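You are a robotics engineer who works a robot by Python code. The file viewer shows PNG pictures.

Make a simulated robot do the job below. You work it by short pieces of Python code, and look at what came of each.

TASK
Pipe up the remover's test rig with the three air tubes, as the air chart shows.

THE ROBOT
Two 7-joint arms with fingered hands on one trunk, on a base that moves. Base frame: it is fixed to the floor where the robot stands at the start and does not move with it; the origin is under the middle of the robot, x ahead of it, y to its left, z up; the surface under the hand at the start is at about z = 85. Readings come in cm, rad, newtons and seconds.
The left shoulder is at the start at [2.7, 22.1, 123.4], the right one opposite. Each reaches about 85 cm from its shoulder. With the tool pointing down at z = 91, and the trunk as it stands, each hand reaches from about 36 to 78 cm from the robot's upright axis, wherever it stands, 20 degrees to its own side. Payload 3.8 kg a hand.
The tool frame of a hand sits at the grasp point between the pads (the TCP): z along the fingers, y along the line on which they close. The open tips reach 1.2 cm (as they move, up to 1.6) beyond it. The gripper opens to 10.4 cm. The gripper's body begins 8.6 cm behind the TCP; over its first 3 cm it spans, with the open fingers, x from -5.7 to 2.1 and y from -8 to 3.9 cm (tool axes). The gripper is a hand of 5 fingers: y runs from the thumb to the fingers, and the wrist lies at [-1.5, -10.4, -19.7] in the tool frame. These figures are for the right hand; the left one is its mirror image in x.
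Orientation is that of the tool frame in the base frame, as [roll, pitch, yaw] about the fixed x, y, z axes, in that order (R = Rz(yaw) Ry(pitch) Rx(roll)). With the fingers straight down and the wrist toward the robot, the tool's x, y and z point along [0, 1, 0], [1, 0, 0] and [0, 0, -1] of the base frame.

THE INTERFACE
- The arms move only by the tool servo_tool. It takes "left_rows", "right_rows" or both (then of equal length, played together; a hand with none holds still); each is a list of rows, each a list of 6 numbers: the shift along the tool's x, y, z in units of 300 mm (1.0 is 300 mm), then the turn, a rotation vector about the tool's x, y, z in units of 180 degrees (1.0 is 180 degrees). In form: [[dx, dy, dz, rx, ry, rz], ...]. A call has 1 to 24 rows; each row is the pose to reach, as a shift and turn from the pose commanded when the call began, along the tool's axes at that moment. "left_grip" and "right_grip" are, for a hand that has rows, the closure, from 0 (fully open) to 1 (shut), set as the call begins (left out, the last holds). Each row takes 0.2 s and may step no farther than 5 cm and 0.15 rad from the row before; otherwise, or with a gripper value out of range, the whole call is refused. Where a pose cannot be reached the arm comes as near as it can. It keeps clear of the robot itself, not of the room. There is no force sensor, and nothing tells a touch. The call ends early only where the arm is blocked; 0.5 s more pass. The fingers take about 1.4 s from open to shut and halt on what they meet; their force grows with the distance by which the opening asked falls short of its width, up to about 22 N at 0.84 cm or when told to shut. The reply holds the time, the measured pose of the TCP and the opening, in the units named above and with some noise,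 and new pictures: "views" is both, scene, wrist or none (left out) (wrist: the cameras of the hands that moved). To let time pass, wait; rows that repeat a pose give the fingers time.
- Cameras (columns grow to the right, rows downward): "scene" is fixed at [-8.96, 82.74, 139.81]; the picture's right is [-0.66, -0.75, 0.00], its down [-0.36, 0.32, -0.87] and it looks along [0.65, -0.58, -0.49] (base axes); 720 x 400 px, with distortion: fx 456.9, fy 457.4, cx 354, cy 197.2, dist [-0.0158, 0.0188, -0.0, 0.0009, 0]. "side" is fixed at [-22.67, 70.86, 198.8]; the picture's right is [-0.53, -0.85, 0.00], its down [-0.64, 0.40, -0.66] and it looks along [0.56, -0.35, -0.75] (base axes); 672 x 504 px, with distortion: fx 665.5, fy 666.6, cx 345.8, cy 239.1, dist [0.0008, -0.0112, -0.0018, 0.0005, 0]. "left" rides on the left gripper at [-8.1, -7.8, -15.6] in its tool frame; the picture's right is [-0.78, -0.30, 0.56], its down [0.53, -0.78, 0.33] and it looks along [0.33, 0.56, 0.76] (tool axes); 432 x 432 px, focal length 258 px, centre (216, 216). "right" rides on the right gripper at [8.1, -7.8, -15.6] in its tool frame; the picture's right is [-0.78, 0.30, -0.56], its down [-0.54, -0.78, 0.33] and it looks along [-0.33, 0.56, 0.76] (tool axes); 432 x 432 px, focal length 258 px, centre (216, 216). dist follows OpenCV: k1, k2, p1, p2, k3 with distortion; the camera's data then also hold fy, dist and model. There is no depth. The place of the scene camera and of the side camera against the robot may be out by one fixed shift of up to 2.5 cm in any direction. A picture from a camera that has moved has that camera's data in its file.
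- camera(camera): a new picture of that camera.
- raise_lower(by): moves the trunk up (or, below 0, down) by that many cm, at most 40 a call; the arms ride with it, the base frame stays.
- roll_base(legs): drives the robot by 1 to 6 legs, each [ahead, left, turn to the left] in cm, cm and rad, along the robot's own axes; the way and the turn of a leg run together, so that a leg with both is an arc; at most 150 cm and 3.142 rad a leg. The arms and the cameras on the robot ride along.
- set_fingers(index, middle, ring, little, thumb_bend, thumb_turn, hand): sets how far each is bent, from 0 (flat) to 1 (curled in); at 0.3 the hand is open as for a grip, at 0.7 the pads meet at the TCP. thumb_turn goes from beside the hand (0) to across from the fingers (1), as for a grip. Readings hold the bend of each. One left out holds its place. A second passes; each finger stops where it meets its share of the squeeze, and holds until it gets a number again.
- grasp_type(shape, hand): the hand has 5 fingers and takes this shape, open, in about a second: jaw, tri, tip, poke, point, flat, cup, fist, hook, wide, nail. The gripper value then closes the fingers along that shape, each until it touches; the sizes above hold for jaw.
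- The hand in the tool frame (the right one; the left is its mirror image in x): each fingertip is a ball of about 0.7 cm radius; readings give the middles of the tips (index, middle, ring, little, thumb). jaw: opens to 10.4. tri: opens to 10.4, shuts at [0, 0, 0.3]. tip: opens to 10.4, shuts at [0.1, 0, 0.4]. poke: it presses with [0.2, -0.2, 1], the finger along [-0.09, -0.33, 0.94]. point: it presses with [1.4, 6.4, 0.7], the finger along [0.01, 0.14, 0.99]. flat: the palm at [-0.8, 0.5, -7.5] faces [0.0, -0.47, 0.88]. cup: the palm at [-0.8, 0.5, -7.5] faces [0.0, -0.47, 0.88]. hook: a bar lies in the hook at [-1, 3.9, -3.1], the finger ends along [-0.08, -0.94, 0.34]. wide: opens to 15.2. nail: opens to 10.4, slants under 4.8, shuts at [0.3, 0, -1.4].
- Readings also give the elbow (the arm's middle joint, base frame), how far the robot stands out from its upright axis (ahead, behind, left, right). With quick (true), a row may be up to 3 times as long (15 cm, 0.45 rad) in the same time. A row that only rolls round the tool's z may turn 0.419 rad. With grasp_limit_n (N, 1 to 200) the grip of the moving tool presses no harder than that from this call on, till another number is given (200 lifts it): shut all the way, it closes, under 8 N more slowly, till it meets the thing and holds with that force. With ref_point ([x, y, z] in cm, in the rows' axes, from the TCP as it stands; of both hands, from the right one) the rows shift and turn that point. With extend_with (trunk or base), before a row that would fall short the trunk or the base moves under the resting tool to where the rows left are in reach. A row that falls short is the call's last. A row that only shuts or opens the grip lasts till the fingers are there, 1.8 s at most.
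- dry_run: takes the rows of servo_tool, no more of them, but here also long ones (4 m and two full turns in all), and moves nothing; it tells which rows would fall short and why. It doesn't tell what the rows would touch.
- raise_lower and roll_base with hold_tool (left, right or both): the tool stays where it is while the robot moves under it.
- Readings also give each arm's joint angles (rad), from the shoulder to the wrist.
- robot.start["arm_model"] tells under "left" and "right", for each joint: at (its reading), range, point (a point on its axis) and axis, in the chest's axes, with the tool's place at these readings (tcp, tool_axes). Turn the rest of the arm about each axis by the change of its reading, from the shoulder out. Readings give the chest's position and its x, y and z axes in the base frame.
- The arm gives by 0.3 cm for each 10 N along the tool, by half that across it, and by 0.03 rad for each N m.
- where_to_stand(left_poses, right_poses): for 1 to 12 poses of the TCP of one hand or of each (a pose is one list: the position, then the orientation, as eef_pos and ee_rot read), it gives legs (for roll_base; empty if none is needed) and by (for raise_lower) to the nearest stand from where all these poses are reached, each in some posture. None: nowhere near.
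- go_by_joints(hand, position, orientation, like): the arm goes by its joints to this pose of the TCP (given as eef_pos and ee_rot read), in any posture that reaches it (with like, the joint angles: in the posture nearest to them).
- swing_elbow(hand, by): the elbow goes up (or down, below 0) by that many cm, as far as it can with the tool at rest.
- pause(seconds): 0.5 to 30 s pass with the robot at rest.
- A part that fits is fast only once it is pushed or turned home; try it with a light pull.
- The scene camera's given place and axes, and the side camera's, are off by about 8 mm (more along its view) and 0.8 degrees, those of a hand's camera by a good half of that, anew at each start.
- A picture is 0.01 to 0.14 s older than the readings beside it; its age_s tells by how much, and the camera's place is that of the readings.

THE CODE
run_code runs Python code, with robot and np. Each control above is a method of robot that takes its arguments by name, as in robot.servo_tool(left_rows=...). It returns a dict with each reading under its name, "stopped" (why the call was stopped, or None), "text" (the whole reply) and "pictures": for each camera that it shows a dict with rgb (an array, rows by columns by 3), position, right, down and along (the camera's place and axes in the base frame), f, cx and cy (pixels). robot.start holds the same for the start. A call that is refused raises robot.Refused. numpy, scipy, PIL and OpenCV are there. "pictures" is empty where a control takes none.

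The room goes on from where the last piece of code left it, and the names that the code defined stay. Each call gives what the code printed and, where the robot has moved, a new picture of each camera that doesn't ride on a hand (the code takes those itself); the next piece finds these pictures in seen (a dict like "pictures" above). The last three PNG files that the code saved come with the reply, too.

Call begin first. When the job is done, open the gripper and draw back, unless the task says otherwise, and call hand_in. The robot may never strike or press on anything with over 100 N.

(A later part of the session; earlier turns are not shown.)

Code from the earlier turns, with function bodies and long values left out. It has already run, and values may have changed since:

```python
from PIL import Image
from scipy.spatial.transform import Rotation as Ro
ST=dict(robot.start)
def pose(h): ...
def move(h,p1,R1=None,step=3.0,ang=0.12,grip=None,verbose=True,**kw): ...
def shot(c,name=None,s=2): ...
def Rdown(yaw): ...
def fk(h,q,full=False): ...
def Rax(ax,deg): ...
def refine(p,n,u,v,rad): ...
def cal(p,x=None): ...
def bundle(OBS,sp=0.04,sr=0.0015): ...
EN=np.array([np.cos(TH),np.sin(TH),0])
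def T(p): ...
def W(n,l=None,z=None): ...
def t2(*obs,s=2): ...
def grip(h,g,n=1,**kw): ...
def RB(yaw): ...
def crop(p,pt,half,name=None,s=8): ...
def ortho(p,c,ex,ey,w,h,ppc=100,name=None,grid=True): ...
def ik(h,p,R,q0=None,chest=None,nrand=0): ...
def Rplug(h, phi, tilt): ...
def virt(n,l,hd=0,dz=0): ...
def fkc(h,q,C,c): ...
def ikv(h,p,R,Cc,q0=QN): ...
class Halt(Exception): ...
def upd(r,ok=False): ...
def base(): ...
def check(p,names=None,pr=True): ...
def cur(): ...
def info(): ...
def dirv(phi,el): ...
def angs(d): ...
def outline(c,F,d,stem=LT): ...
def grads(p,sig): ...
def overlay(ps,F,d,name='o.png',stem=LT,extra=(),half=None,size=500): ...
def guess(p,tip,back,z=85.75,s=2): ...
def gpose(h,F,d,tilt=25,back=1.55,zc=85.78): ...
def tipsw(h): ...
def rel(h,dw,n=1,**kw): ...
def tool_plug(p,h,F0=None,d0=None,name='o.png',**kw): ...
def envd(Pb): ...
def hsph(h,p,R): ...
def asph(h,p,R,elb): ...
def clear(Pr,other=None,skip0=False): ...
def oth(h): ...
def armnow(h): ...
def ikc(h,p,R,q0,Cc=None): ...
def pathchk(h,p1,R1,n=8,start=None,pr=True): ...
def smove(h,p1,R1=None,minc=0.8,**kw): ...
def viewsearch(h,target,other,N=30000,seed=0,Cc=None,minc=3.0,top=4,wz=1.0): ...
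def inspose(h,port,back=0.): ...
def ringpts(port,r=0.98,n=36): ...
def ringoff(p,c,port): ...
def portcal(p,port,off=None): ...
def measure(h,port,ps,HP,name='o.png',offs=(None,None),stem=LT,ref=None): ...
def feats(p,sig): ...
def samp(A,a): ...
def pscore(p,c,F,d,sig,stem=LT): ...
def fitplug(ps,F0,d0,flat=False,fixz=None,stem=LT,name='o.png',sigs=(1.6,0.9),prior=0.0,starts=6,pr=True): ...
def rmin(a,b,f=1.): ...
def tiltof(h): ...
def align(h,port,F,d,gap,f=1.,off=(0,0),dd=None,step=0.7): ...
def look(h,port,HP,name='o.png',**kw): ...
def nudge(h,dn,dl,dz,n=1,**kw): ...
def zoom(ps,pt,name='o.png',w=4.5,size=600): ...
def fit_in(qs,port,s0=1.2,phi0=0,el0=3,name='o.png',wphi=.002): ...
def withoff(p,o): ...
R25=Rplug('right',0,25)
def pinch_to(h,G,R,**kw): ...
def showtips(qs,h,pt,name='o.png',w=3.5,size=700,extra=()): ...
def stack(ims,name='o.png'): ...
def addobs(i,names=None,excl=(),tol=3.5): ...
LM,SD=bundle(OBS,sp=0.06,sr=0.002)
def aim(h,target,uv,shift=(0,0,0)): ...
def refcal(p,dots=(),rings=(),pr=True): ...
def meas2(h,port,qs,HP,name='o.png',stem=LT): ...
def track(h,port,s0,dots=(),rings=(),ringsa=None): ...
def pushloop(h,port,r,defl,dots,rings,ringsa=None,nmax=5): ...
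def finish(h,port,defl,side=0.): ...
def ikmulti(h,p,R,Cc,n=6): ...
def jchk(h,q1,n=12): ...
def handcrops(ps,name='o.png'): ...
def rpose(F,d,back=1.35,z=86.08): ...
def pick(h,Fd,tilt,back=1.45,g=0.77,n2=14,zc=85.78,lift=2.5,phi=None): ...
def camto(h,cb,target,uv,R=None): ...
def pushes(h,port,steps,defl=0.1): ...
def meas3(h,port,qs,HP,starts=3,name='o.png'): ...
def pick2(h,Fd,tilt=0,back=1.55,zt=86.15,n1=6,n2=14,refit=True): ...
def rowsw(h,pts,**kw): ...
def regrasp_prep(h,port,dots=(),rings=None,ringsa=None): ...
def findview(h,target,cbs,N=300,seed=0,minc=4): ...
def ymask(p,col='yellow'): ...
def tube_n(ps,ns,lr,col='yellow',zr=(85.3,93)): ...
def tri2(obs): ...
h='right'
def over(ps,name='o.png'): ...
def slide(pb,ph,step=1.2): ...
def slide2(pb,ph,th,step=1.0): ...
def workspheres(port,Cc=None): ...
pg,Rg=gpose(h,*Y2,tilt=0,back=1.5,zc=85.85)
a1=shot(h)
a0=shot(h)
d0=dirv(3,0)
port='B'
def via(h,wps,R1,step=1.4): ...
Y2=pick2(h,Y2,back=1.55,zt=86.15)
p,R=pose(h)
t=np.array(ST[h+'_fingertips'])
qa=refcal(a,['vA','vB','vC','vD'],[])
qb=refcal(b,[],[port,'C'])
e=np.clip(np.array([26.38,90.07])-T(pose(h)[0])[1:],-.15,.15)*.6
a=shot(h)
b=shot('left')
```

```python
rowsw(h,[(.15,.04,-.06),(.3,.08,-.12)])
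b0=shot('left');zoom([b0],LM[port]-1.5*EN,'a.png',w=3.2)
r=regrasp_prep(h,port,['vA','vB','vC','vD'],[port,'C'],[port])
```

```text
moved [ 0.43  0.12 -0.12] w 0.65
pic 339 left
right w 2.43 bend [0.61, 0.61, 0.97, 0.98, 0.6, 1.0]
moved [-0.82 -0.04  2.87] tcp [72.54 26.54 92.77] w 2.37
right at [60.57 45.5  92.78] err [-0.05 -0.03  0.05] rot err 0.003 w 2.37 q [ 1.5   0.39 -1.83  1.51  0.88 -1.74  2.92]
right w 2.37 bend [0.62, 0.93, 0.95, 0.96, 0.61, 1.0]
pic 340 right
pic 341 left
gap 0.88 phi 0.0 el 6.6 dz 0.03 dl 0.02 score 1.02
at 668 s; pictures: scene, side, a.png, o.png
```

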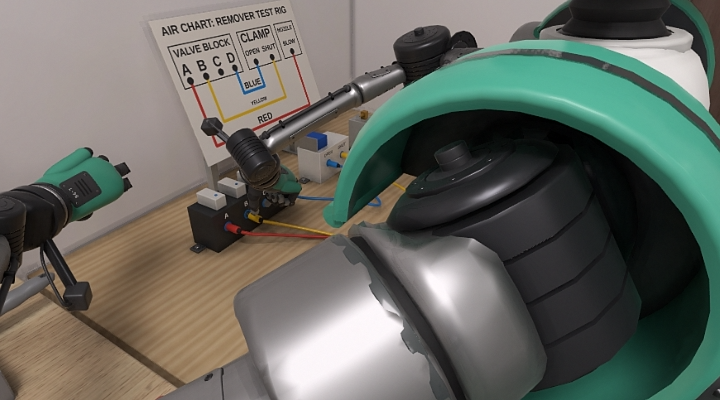

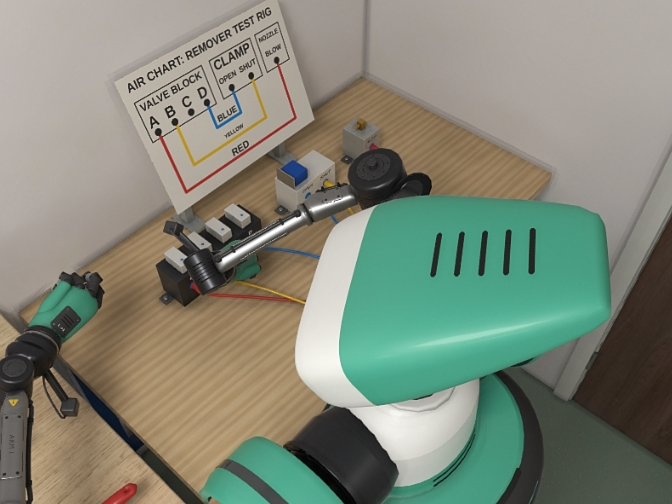

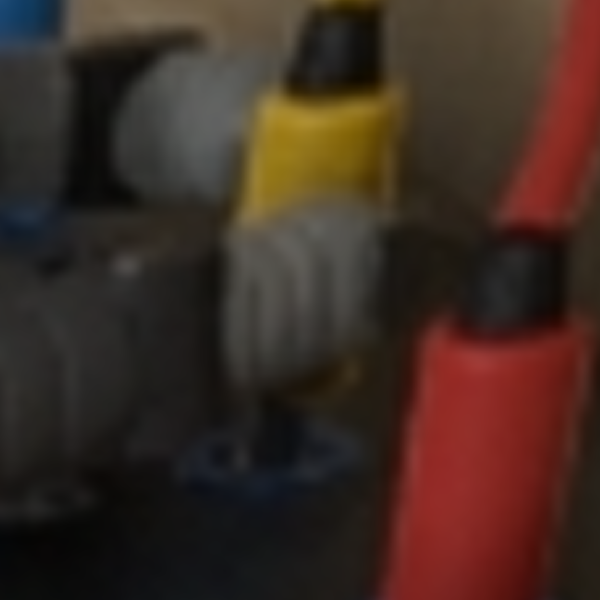

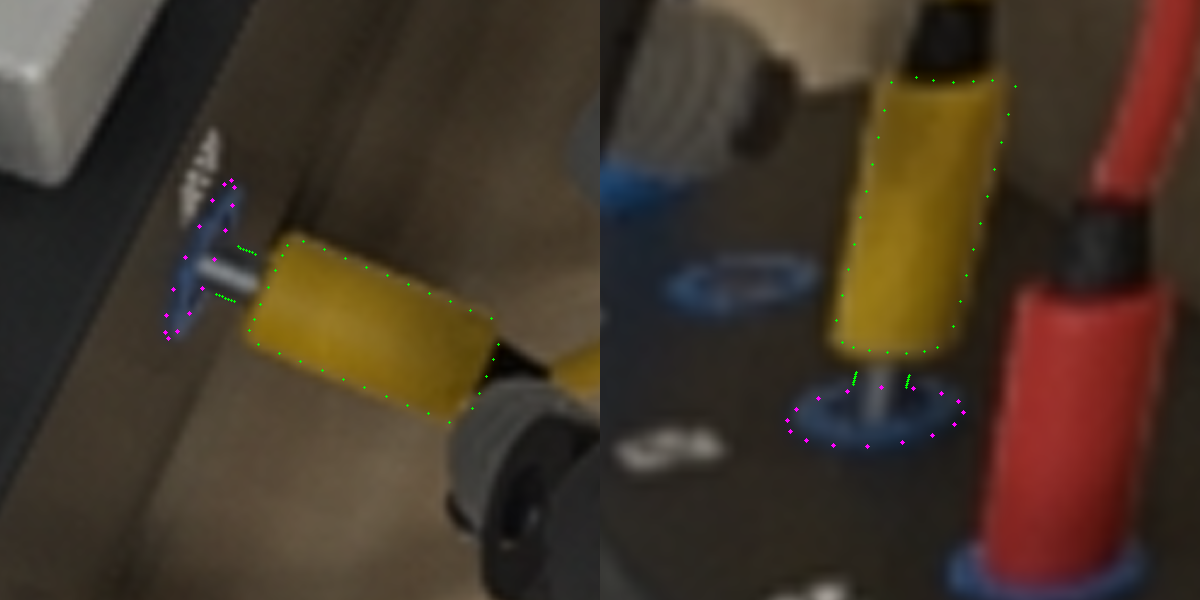

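```python
G=LM[port]+W(-2.55,0.08,-0.3)
pinch_to(h,G+[0,0,1.5],R25,step=1.0);pinch_to(h,G,R25,step=.5)
grip(h,1.0,grasp_limit_n=200)
defl=pushes(h,port,[(.3,.05,.18),(.4,.07,0),(.35,.07,0.03)],0.)
```

```text
right at [62.08 45.9  90.95] err [-0.05 -0.03 -0.06] rot err 0.003 w 2.46 q [ 1.47  0.35 -1.84  1.4   0.86 -1.69  2.88]
right at [62.   45.87 89.49] err [-0.13 -0.06 -0.02] rot err 0.007 w 2.46 q [ 1.44  0.33 -1.85  1.37  0.83 -1.67  2.89]
right w 1.13 bend [0.66, 0.96, 0.98, 0.99, 0.67, 1.0]
moved [ 0.07 -0.11  0.17] tcp [72.75 26.43 89.71] w 1.06
   defl 0.23
pic 342 right
pic 343 left
moved [ 0.13  0.11 -0.02] tcp [72.88 26.54 89.69] w 1.06
   defl 0.50
pic 344 right
pic 345 left
moved [0.26 0.08 0.04] tcp [73.14 26.62 89.73] w 1.05
   defl 0.59
pic 346 right
pic 347 left
at 675 s; pictures: scene, side, o.png
```

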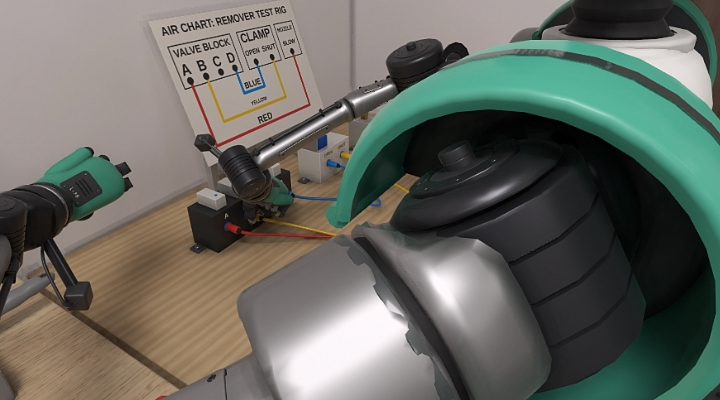

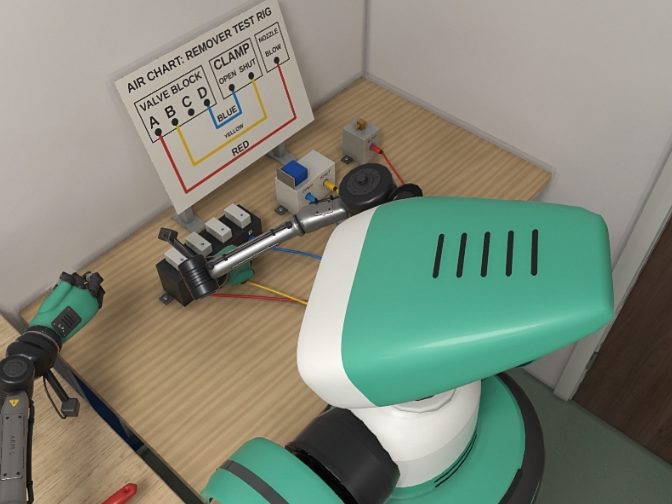

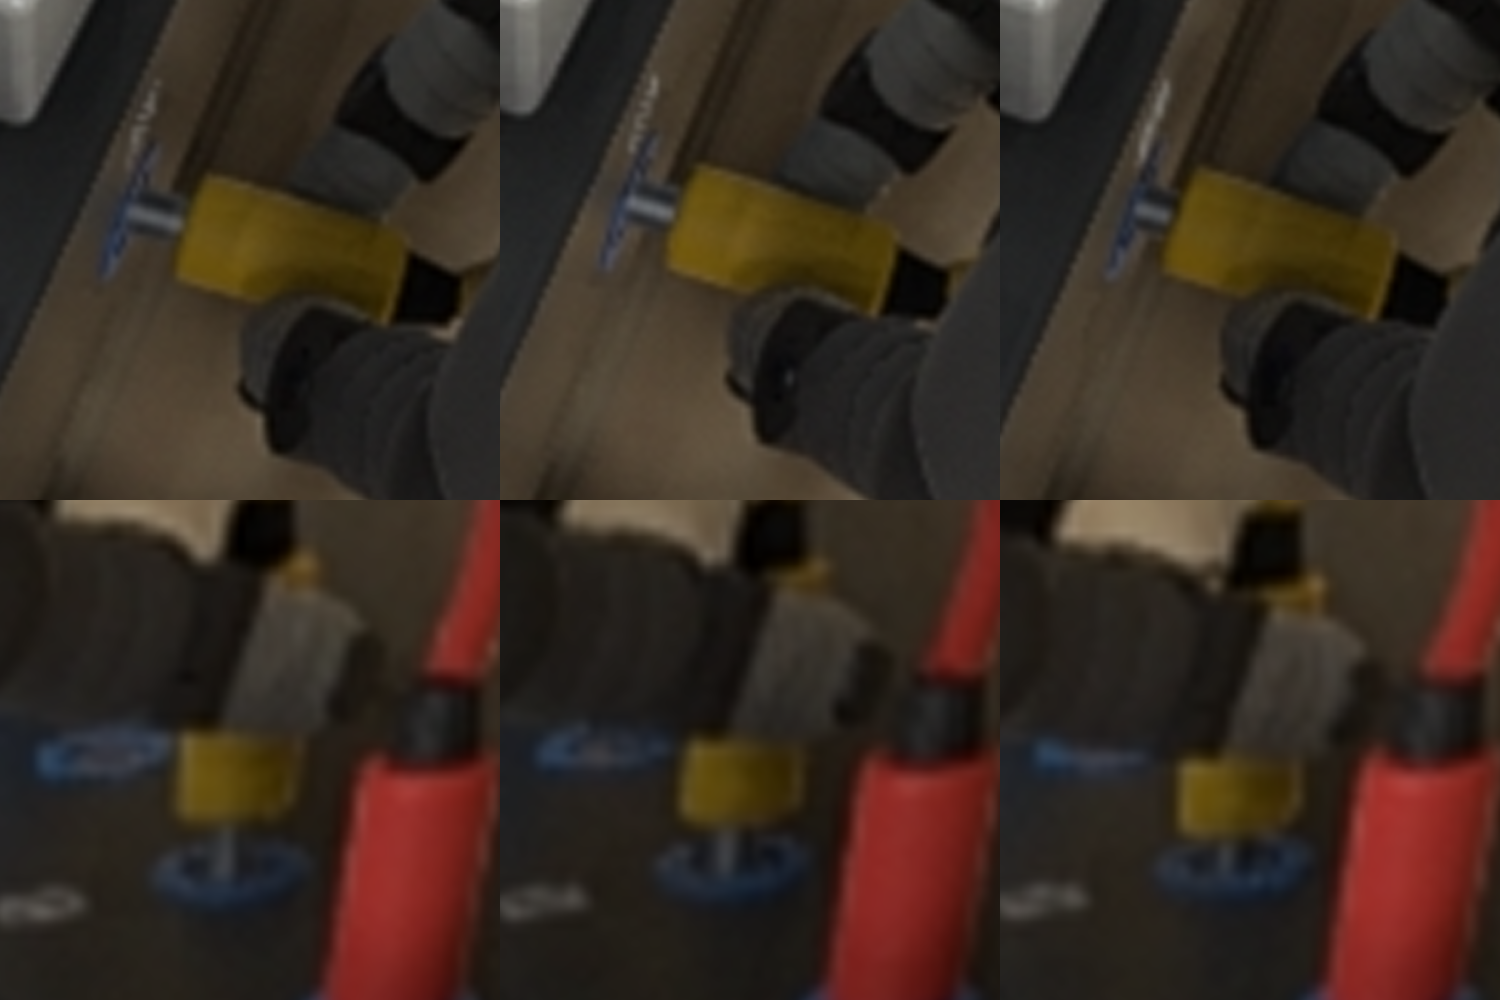

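```python
defl=pushes(h,port,[(.15,.14,-.13),(.3,.05,0)],defl)
```

```text
moved [ 0.08  0.08 -0.04] tcp [73.22 26.7  89.69] w 1.04
   defl 0.66
pic 348 right
pic 349 left
moved [ 0.32  0.1  -0.19] tcp [73.54 26.8  89.5 ] w 1.02
   defl 0.64
pic 350 right
pic 351 left
at 677 s; pictures: scene, side, o.png
```

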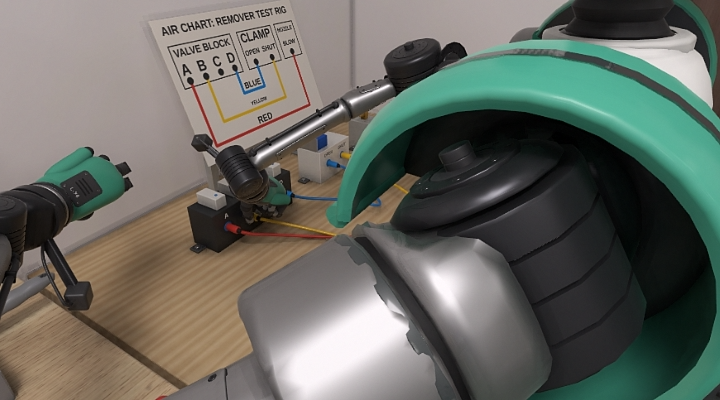

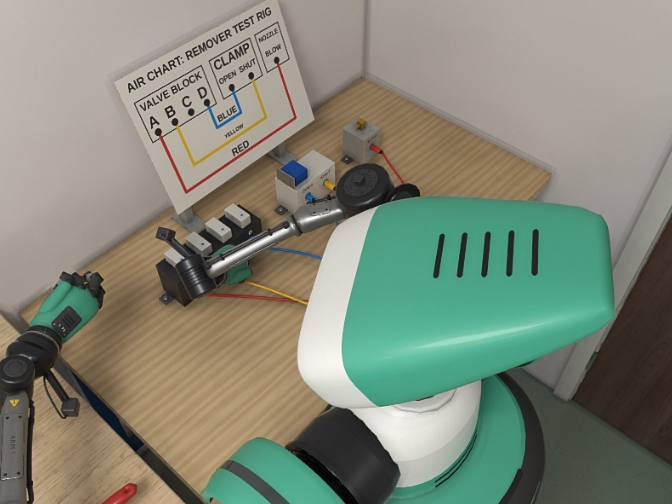

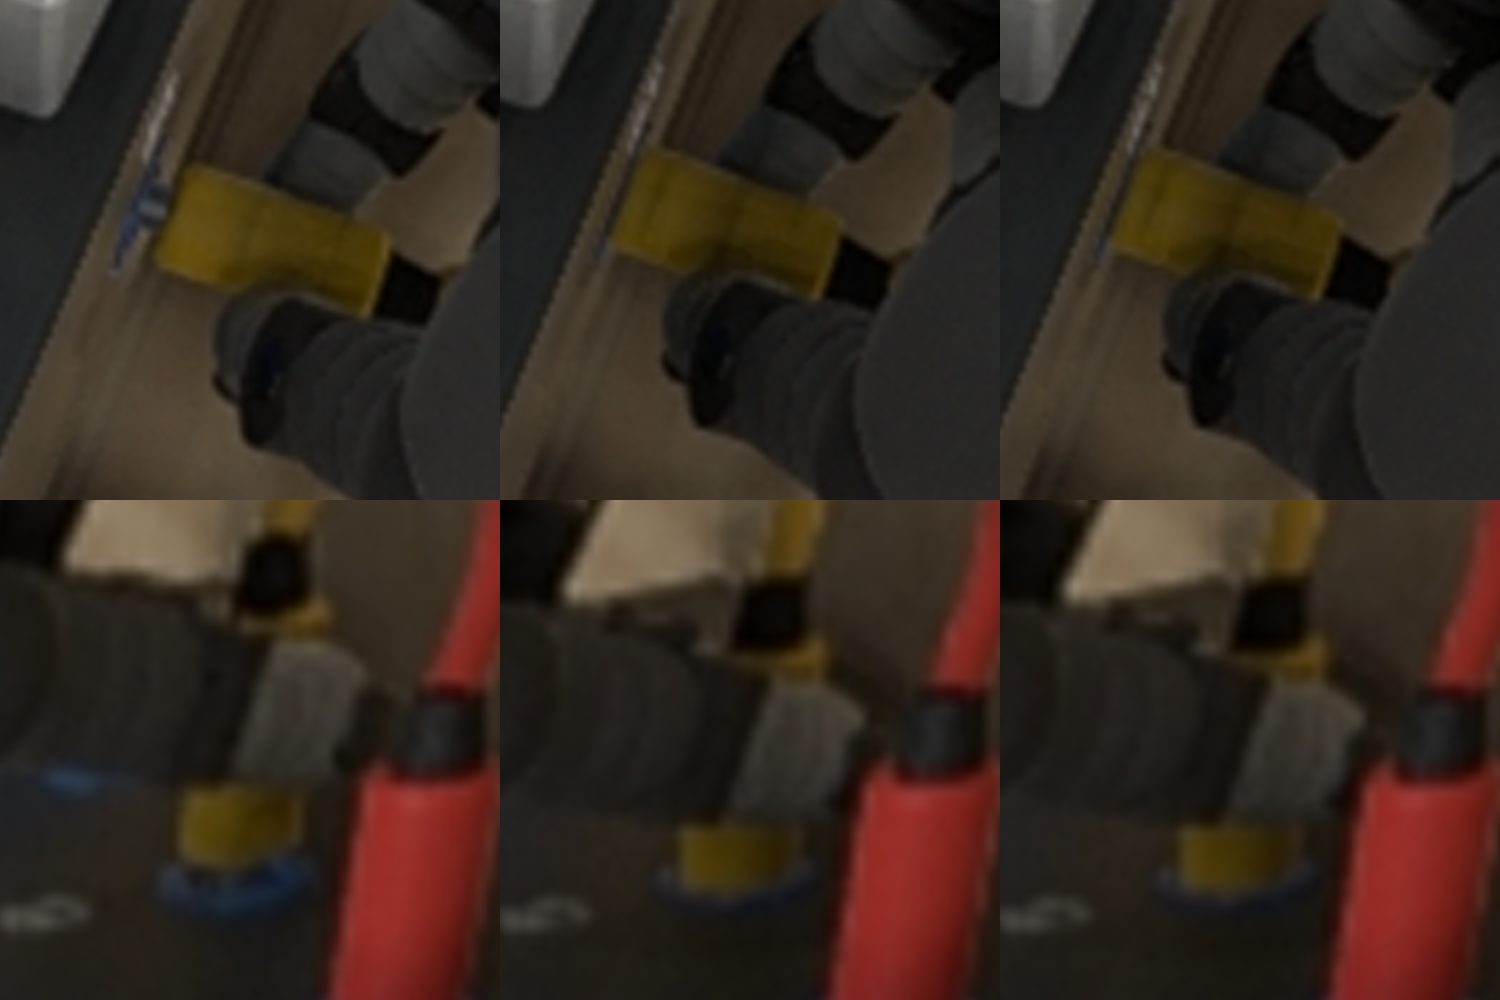

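```python
nudge(h,0.15,0.0,0,n=2)
a,b=finish(h,port,0.72,-0.25)
```

```text
moved [ 0.03 -0.01  0.  ] tcp [73.57 26.79 89.5 ] w 1.02
moved [-0.09 -0.21  0.06] tcp [73.47 26.58 89.56] w 1.01
right w 1.24 bend [0.65, 1.0, 1.0, 1.0, 0.66, 1.0]
moved [-0.33 -0.04 -0.05] tcp [73.15 26.55 89.62] w 1.15
pic 352 right
right w 2.24 bend [0.6, 0.94, 0.95, 0.97, 0.61, 1.0]
moved [-1.92 -0.24  3.  ] tcp [71.25 26.64 92.73] w 2.3
pic 353 right
pic 354 left
at 683 s; pictures: scene, side, o.png
```

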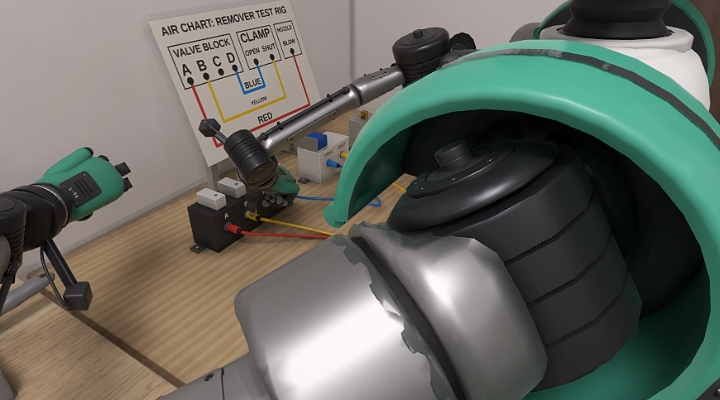

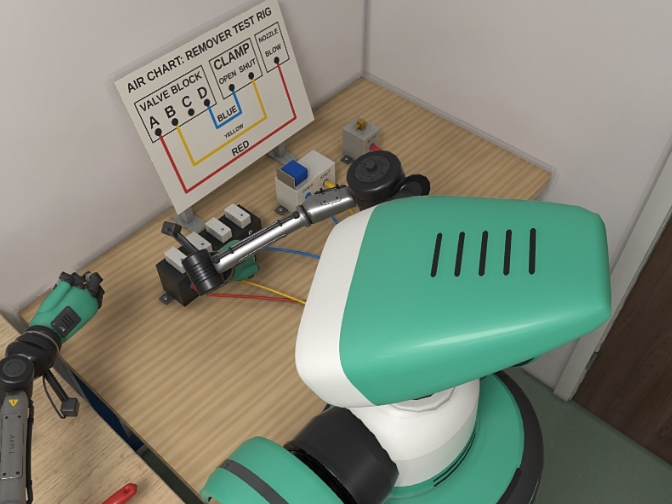

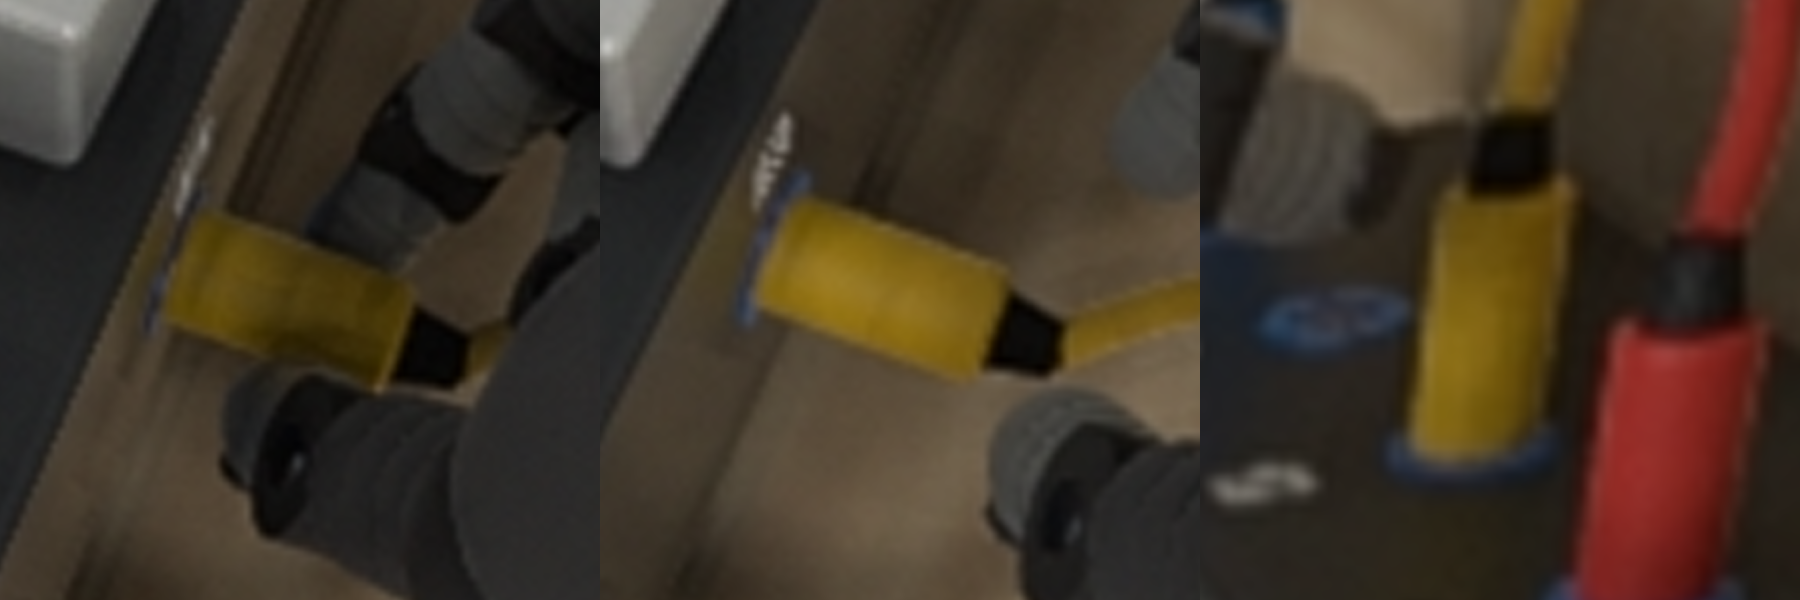

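```python
nudge(h,-1,0,3,n=2)
R20=Rplug(h,0,20)
smove(h,W(70,22,96.5),R20,step=2.5);p1=shot(h)
smove(h,W(70,13,96.5),R20,step=2.5);p2=shot(h)
smove(h,W(70,-6,96.5),R20,step=2.5);p3=shot(h)
ims=[]
try:
    smove(h,W(69,-17,96.5),Rplug(h,8,20),step=2.5)
except Halt as e:print(e)
p4=shot(h)
for p_,pt in[(p1,'A'),(p1,'B'),(p2,'D'),(p3,'OPEN'),(p3,'SHUT'),(p4,'BLOW')]:
    zoom([p_],LM[pt]-1.3*EN,'t.png',w=3.2,size=500);ims.append(np.array(Image.open('t.png')))
Image.fromarray(np.vstack([np.hstack(ims[:3]),np.hstack(ims[3:])])).save('o.png')
b=shot('left');over([p2,p4],'a.png')
```

```text
moved [-0.92  0.03  3.1 ] tcp [70.33 26.68 95.83] w 2.3
path right clear 3.4 valve:0 @2 ik 0.00 q [ 1.58  0.54 -1.8   1.62  0.96 -1.78  2.79] elbow [ 44.6    5.64 122.82]
right at [60.85 40.74 96.46] err [-0.05 -0.19 -0.04] rot err 0.006 w 2.3 q [ 1.58  0.55 -1.81  1.62  0.96 -1.77  2.79]
   tcp [69.9  21.83 96.46] elbow [ 44.37   5.33 122.99]
pic 355 right
path right clear 3.7 valve:0 @7 ik 0.00 q [ 1.61  0.77 -1.85  1.7   0.91 -1.68  2.69] elbow [ 40.9   -0.26 123.72]
right at [63.48 32.46 96.44] err [ 0.03  0.16 -0.06] rot err 0.006 w 2.3 q [ 1.61  0.77 -1.84  1.71  0.92 -1.68  2.69]
   tcp [70.08 13.14 96.44] elbow [ 40.8   -0.21 123.51]
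pic 356 right
path right clear 3.5 clamp:0 @5 ik 0.00 q [ 1.65  1.15 -1.9   1.62  0.83 -1.38  2.35] elbow [ 32.63  -7.37 124.08]
right at [68.73 13.99 96.62] err [-0.1  -0.09  0.12] rot err 0.008 w 2.3 q [ 1.64  1.16 -1.88  1.63  0.82 -1.39  2.35]
   tcp [69.88 -6.06 96.62] elbow [ 32.58  -7.62 124.15]
pic 357 right
path right clear 3.9 clamp:0 @2 ik 0.00 q [ 1.64  1.33 -1.89  1.48  0.85 -1.07  2.01] elbow [ 28.    -9.49 124.1 ]
right at [70.93  3.22 96.43] err [-0.06 -0.03 -0.07] rot err 0.004 w 2.3 q [ 1.6   1.33 -1.84  1.47  0.84 -1.08  1.99]
   tcp [ 68.94 -17.01  96.43] elbow [ 27.98  -9.67 123.87]
pic 358 right
pic 359 left
at 689 s; pictures: scene, side, t.png, o.png, a.png
```

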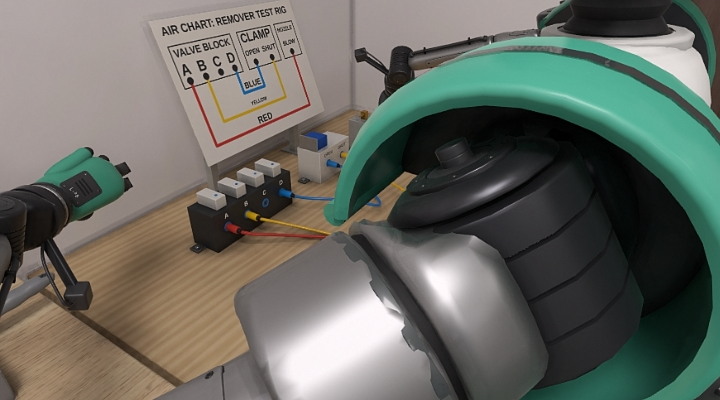

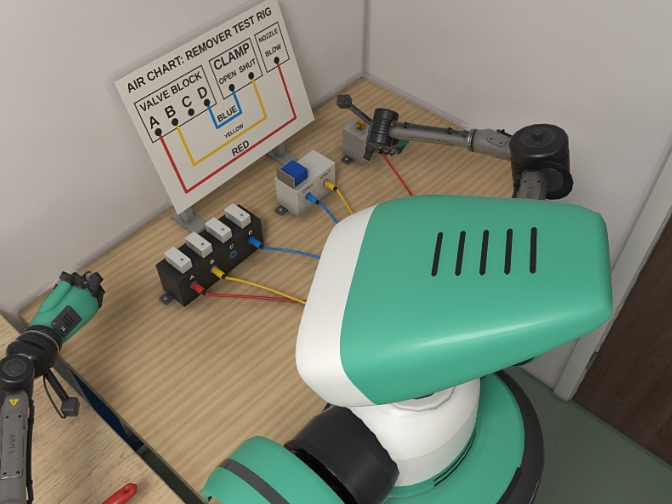

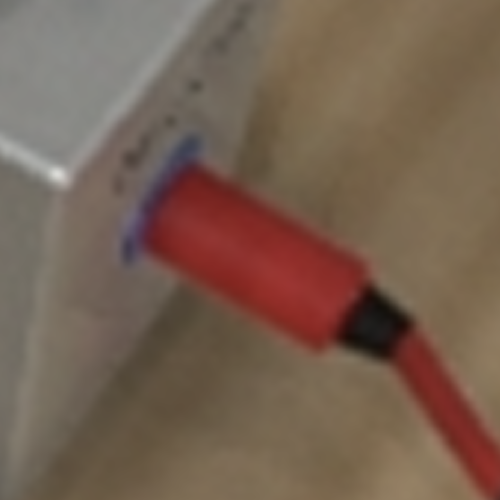

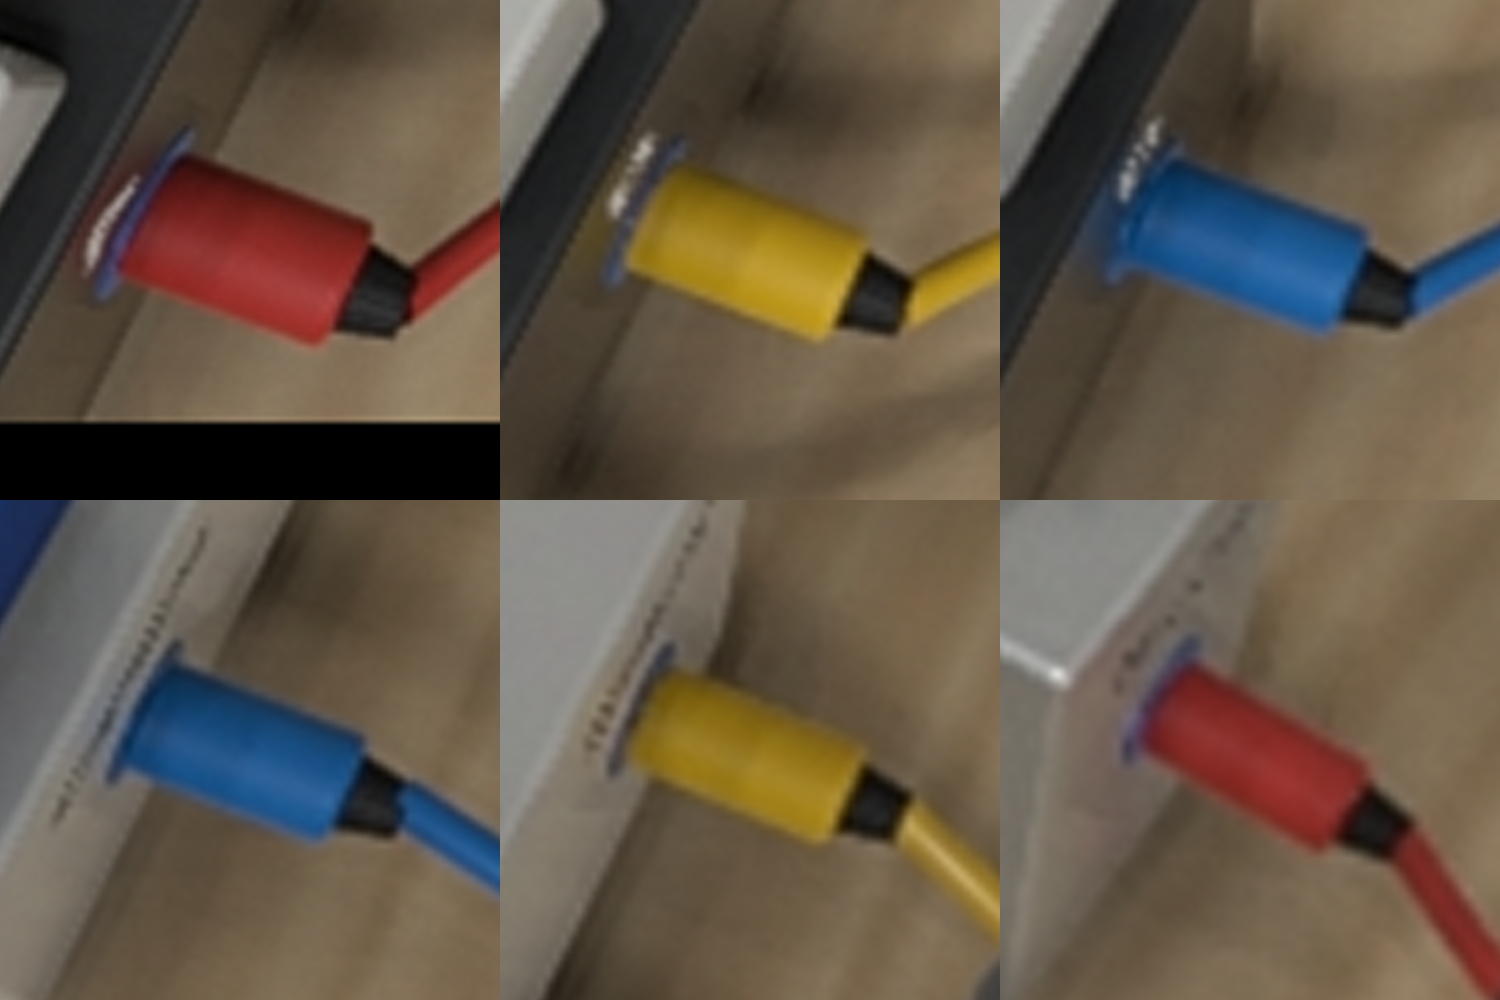

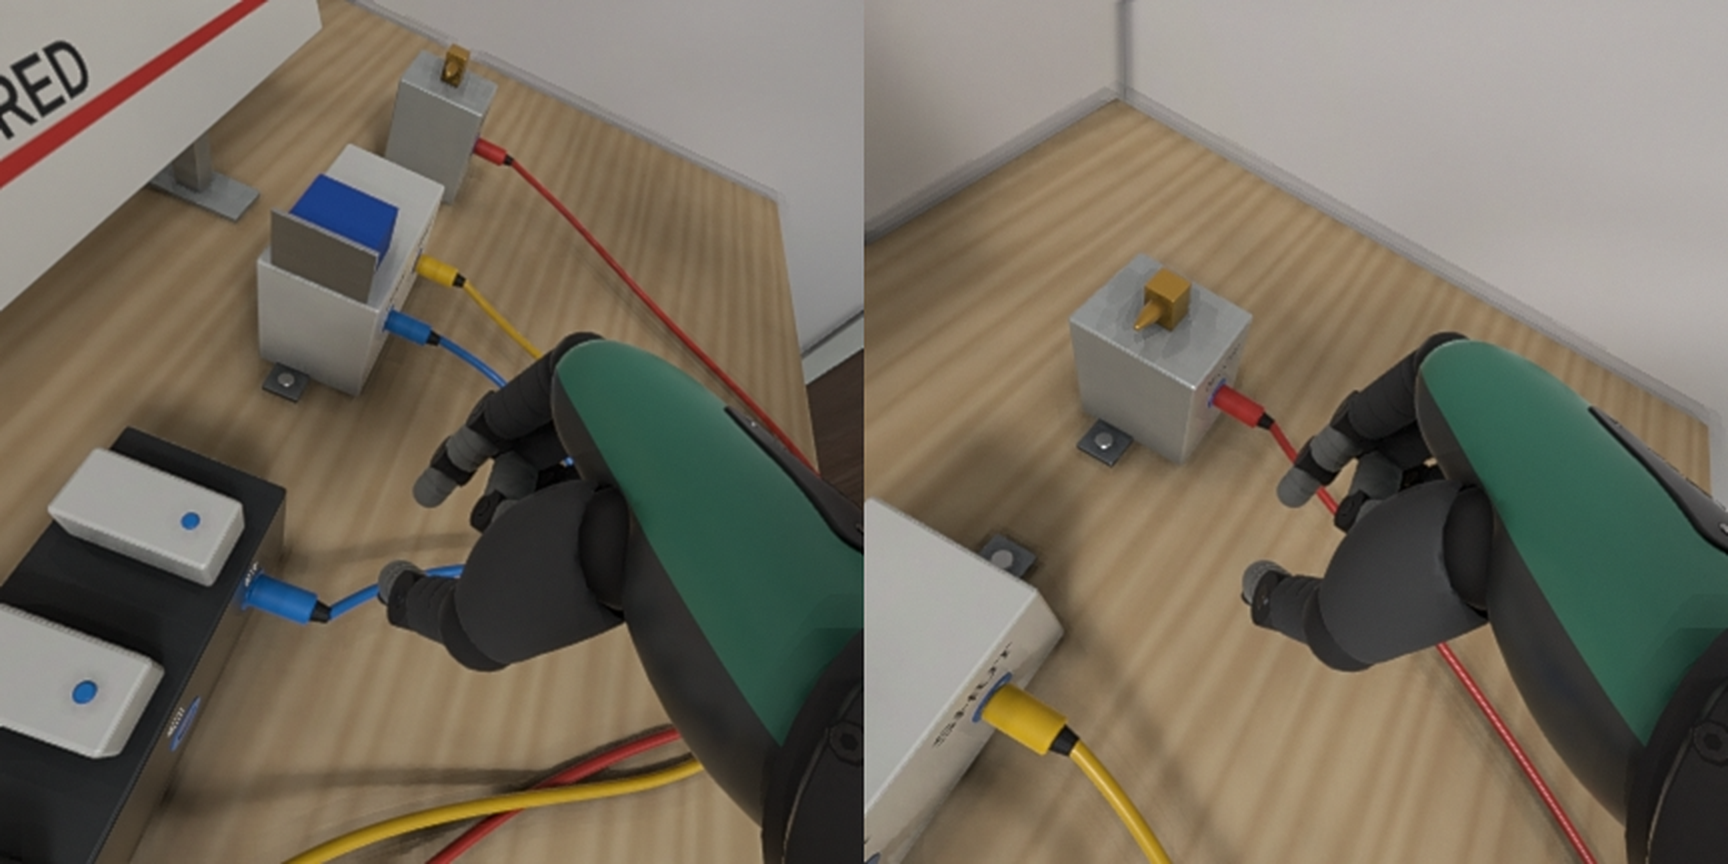

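```python
smove(h,W(62,-5,108),Rplug(h,45,0),step=3)
pl,Rl=pose('left')
smove('left',pl+W(-6,0,9),Rl,step=3,minc=0.3)
for hh in('left','right'):
    upd(robot.grasp_type(shape='jaw',hand=hh));grip(hh,0.0,grasp_limit_n=200)
upd(robot.roll_base(legs=[[-14,0,0]]));print(base());info()
upd(robot.pause(seconds=2))
a=shot('right');b=shot('left');over([a,b]);s=shot('side','a.png')
```

```text
path right clear 7.1 clamp:0 @2 ik 0.00 q [ 1.82  1.5  -1.7   1.97  1.   -1.44  1.28] elbow [ 23.02 -10.81 125.46]
right at [ 60.81  12.71 108.07] err [-0.07 -0.06  0.07] rot err 0.004 w 2.3 q [ 1.78  1.51 -1.65  1.97  1.   -1.44  1.27]
   tcp [ 61.92  -5.04 108.07] elbow [ 23.06 -11.05 125.54]
path left clear 1.9 nbitems:5 @1 ik 0.00 q [ 1.27  1.17 -1.24  1.9  -0.8   0.37  1.15] elbow [ 31.28  88.17 120.94]
left at [ 53.89  71.31 115.32] err [0.01 0.21 0.09] rot err 0.003 w 3.17 q [ 1.27  1.17 -1.24  1.89 -0.8   0.37  1.15]
   tcp [ 71.89  53.12 115.32] elbow [ 31.48  88.1  120.89]
left w 9.89 bend [0.3, 0.3, 0.3, 0.3, 0.33, 0.97]
right w 9.76 bend [0.31, 0.3, 0.3, 0.31, 0.34, 0.98]
[ 1.59 40.23  0.27]
   left tcp [ 58.03  53.02 114.9 ] elbow [ 17.17  88.19 120.93] w 10.34
   right tcp [ 48.15  -5.1  107.72] elbow [  8.82 -11.06 125.4 ] w 9.76
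pic 360 right
pic 361 left
pic 362 side
at 701 s; pictures: scene, side, o.png, a.png
```

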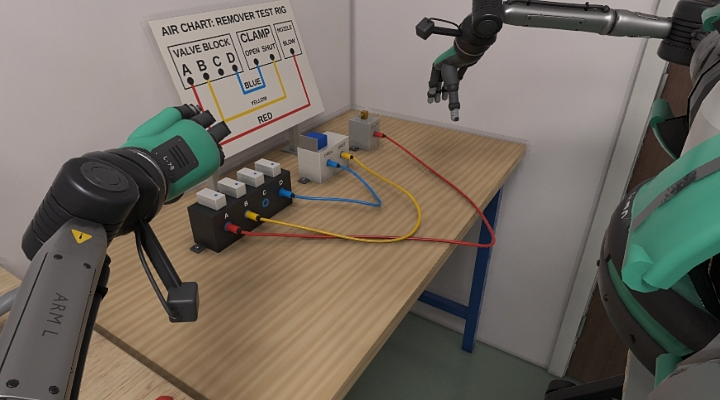

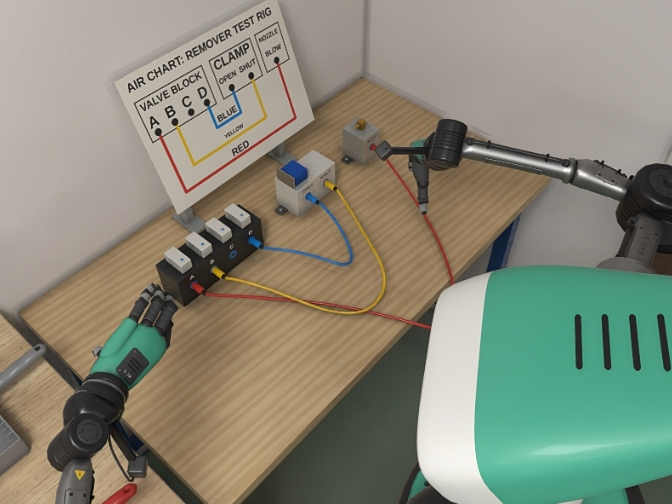

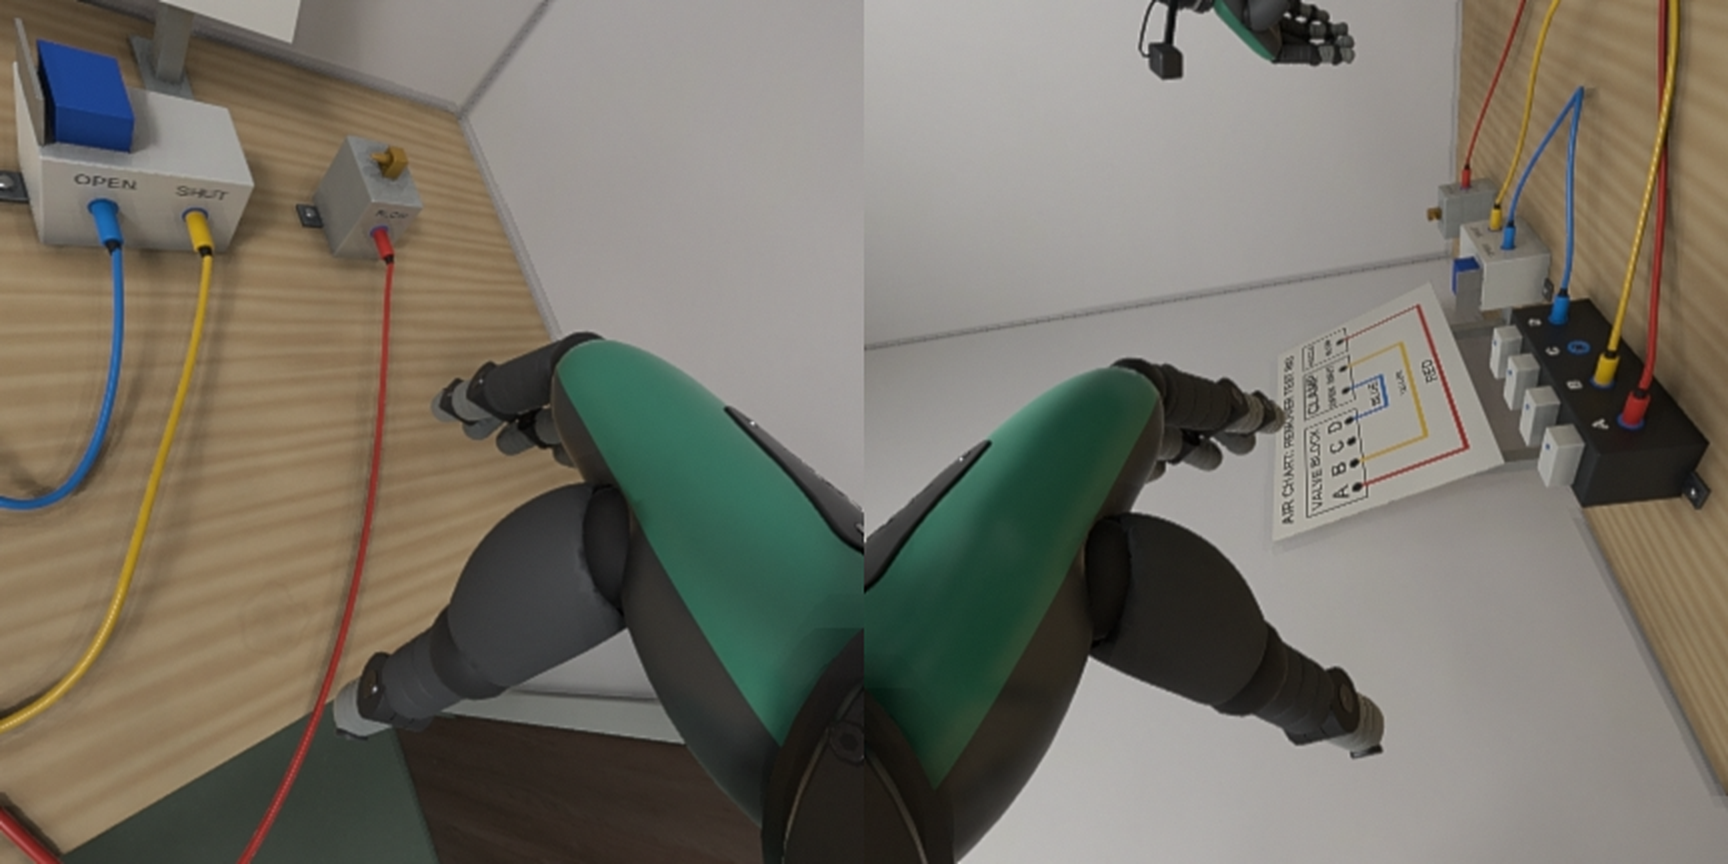

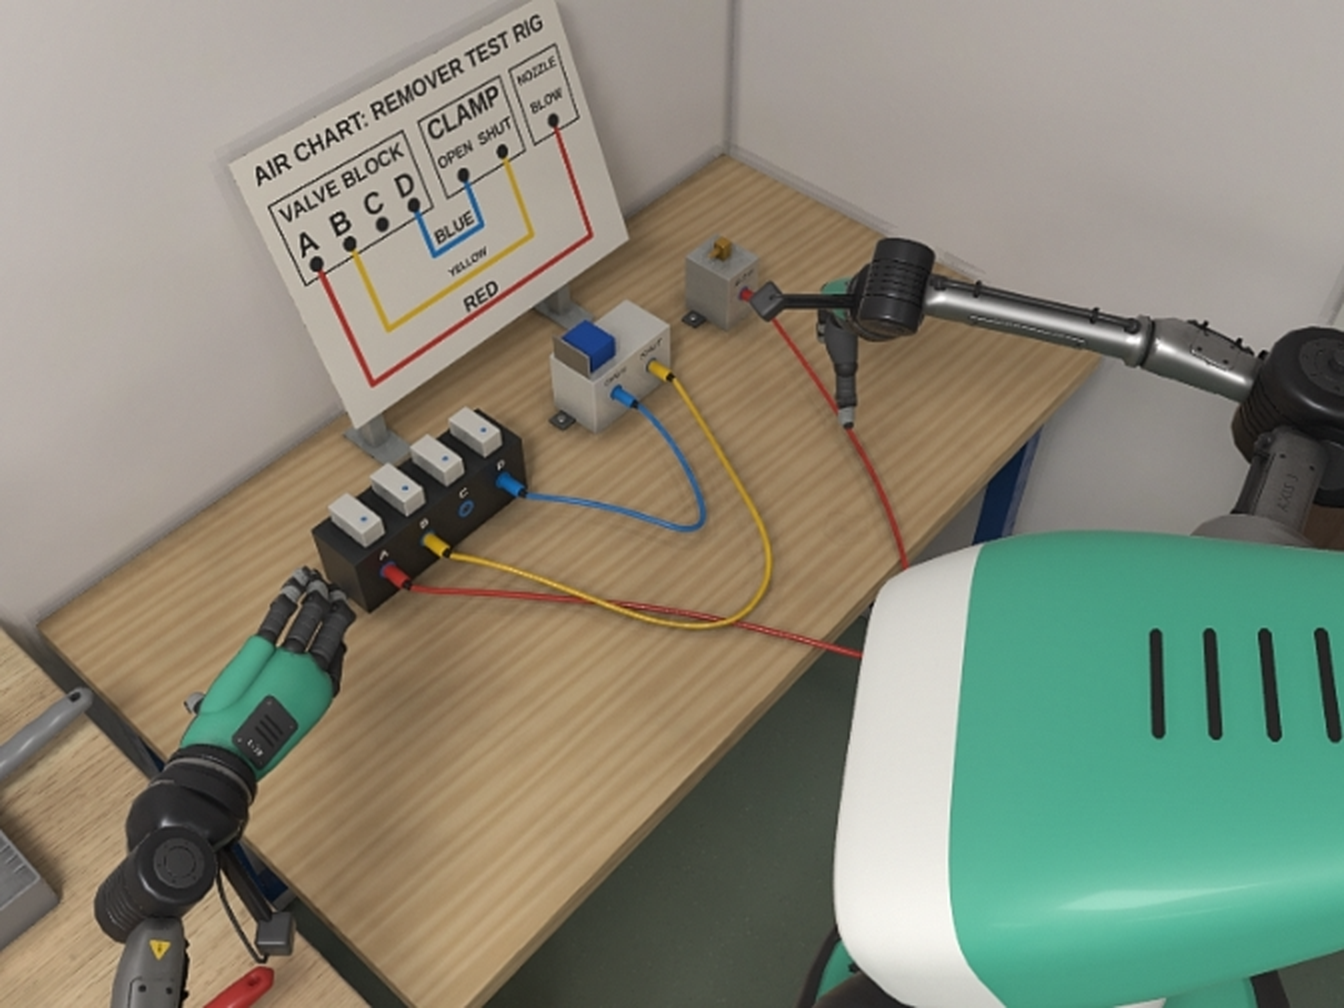

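Request:
hand_in()

```text
Handed in.
```

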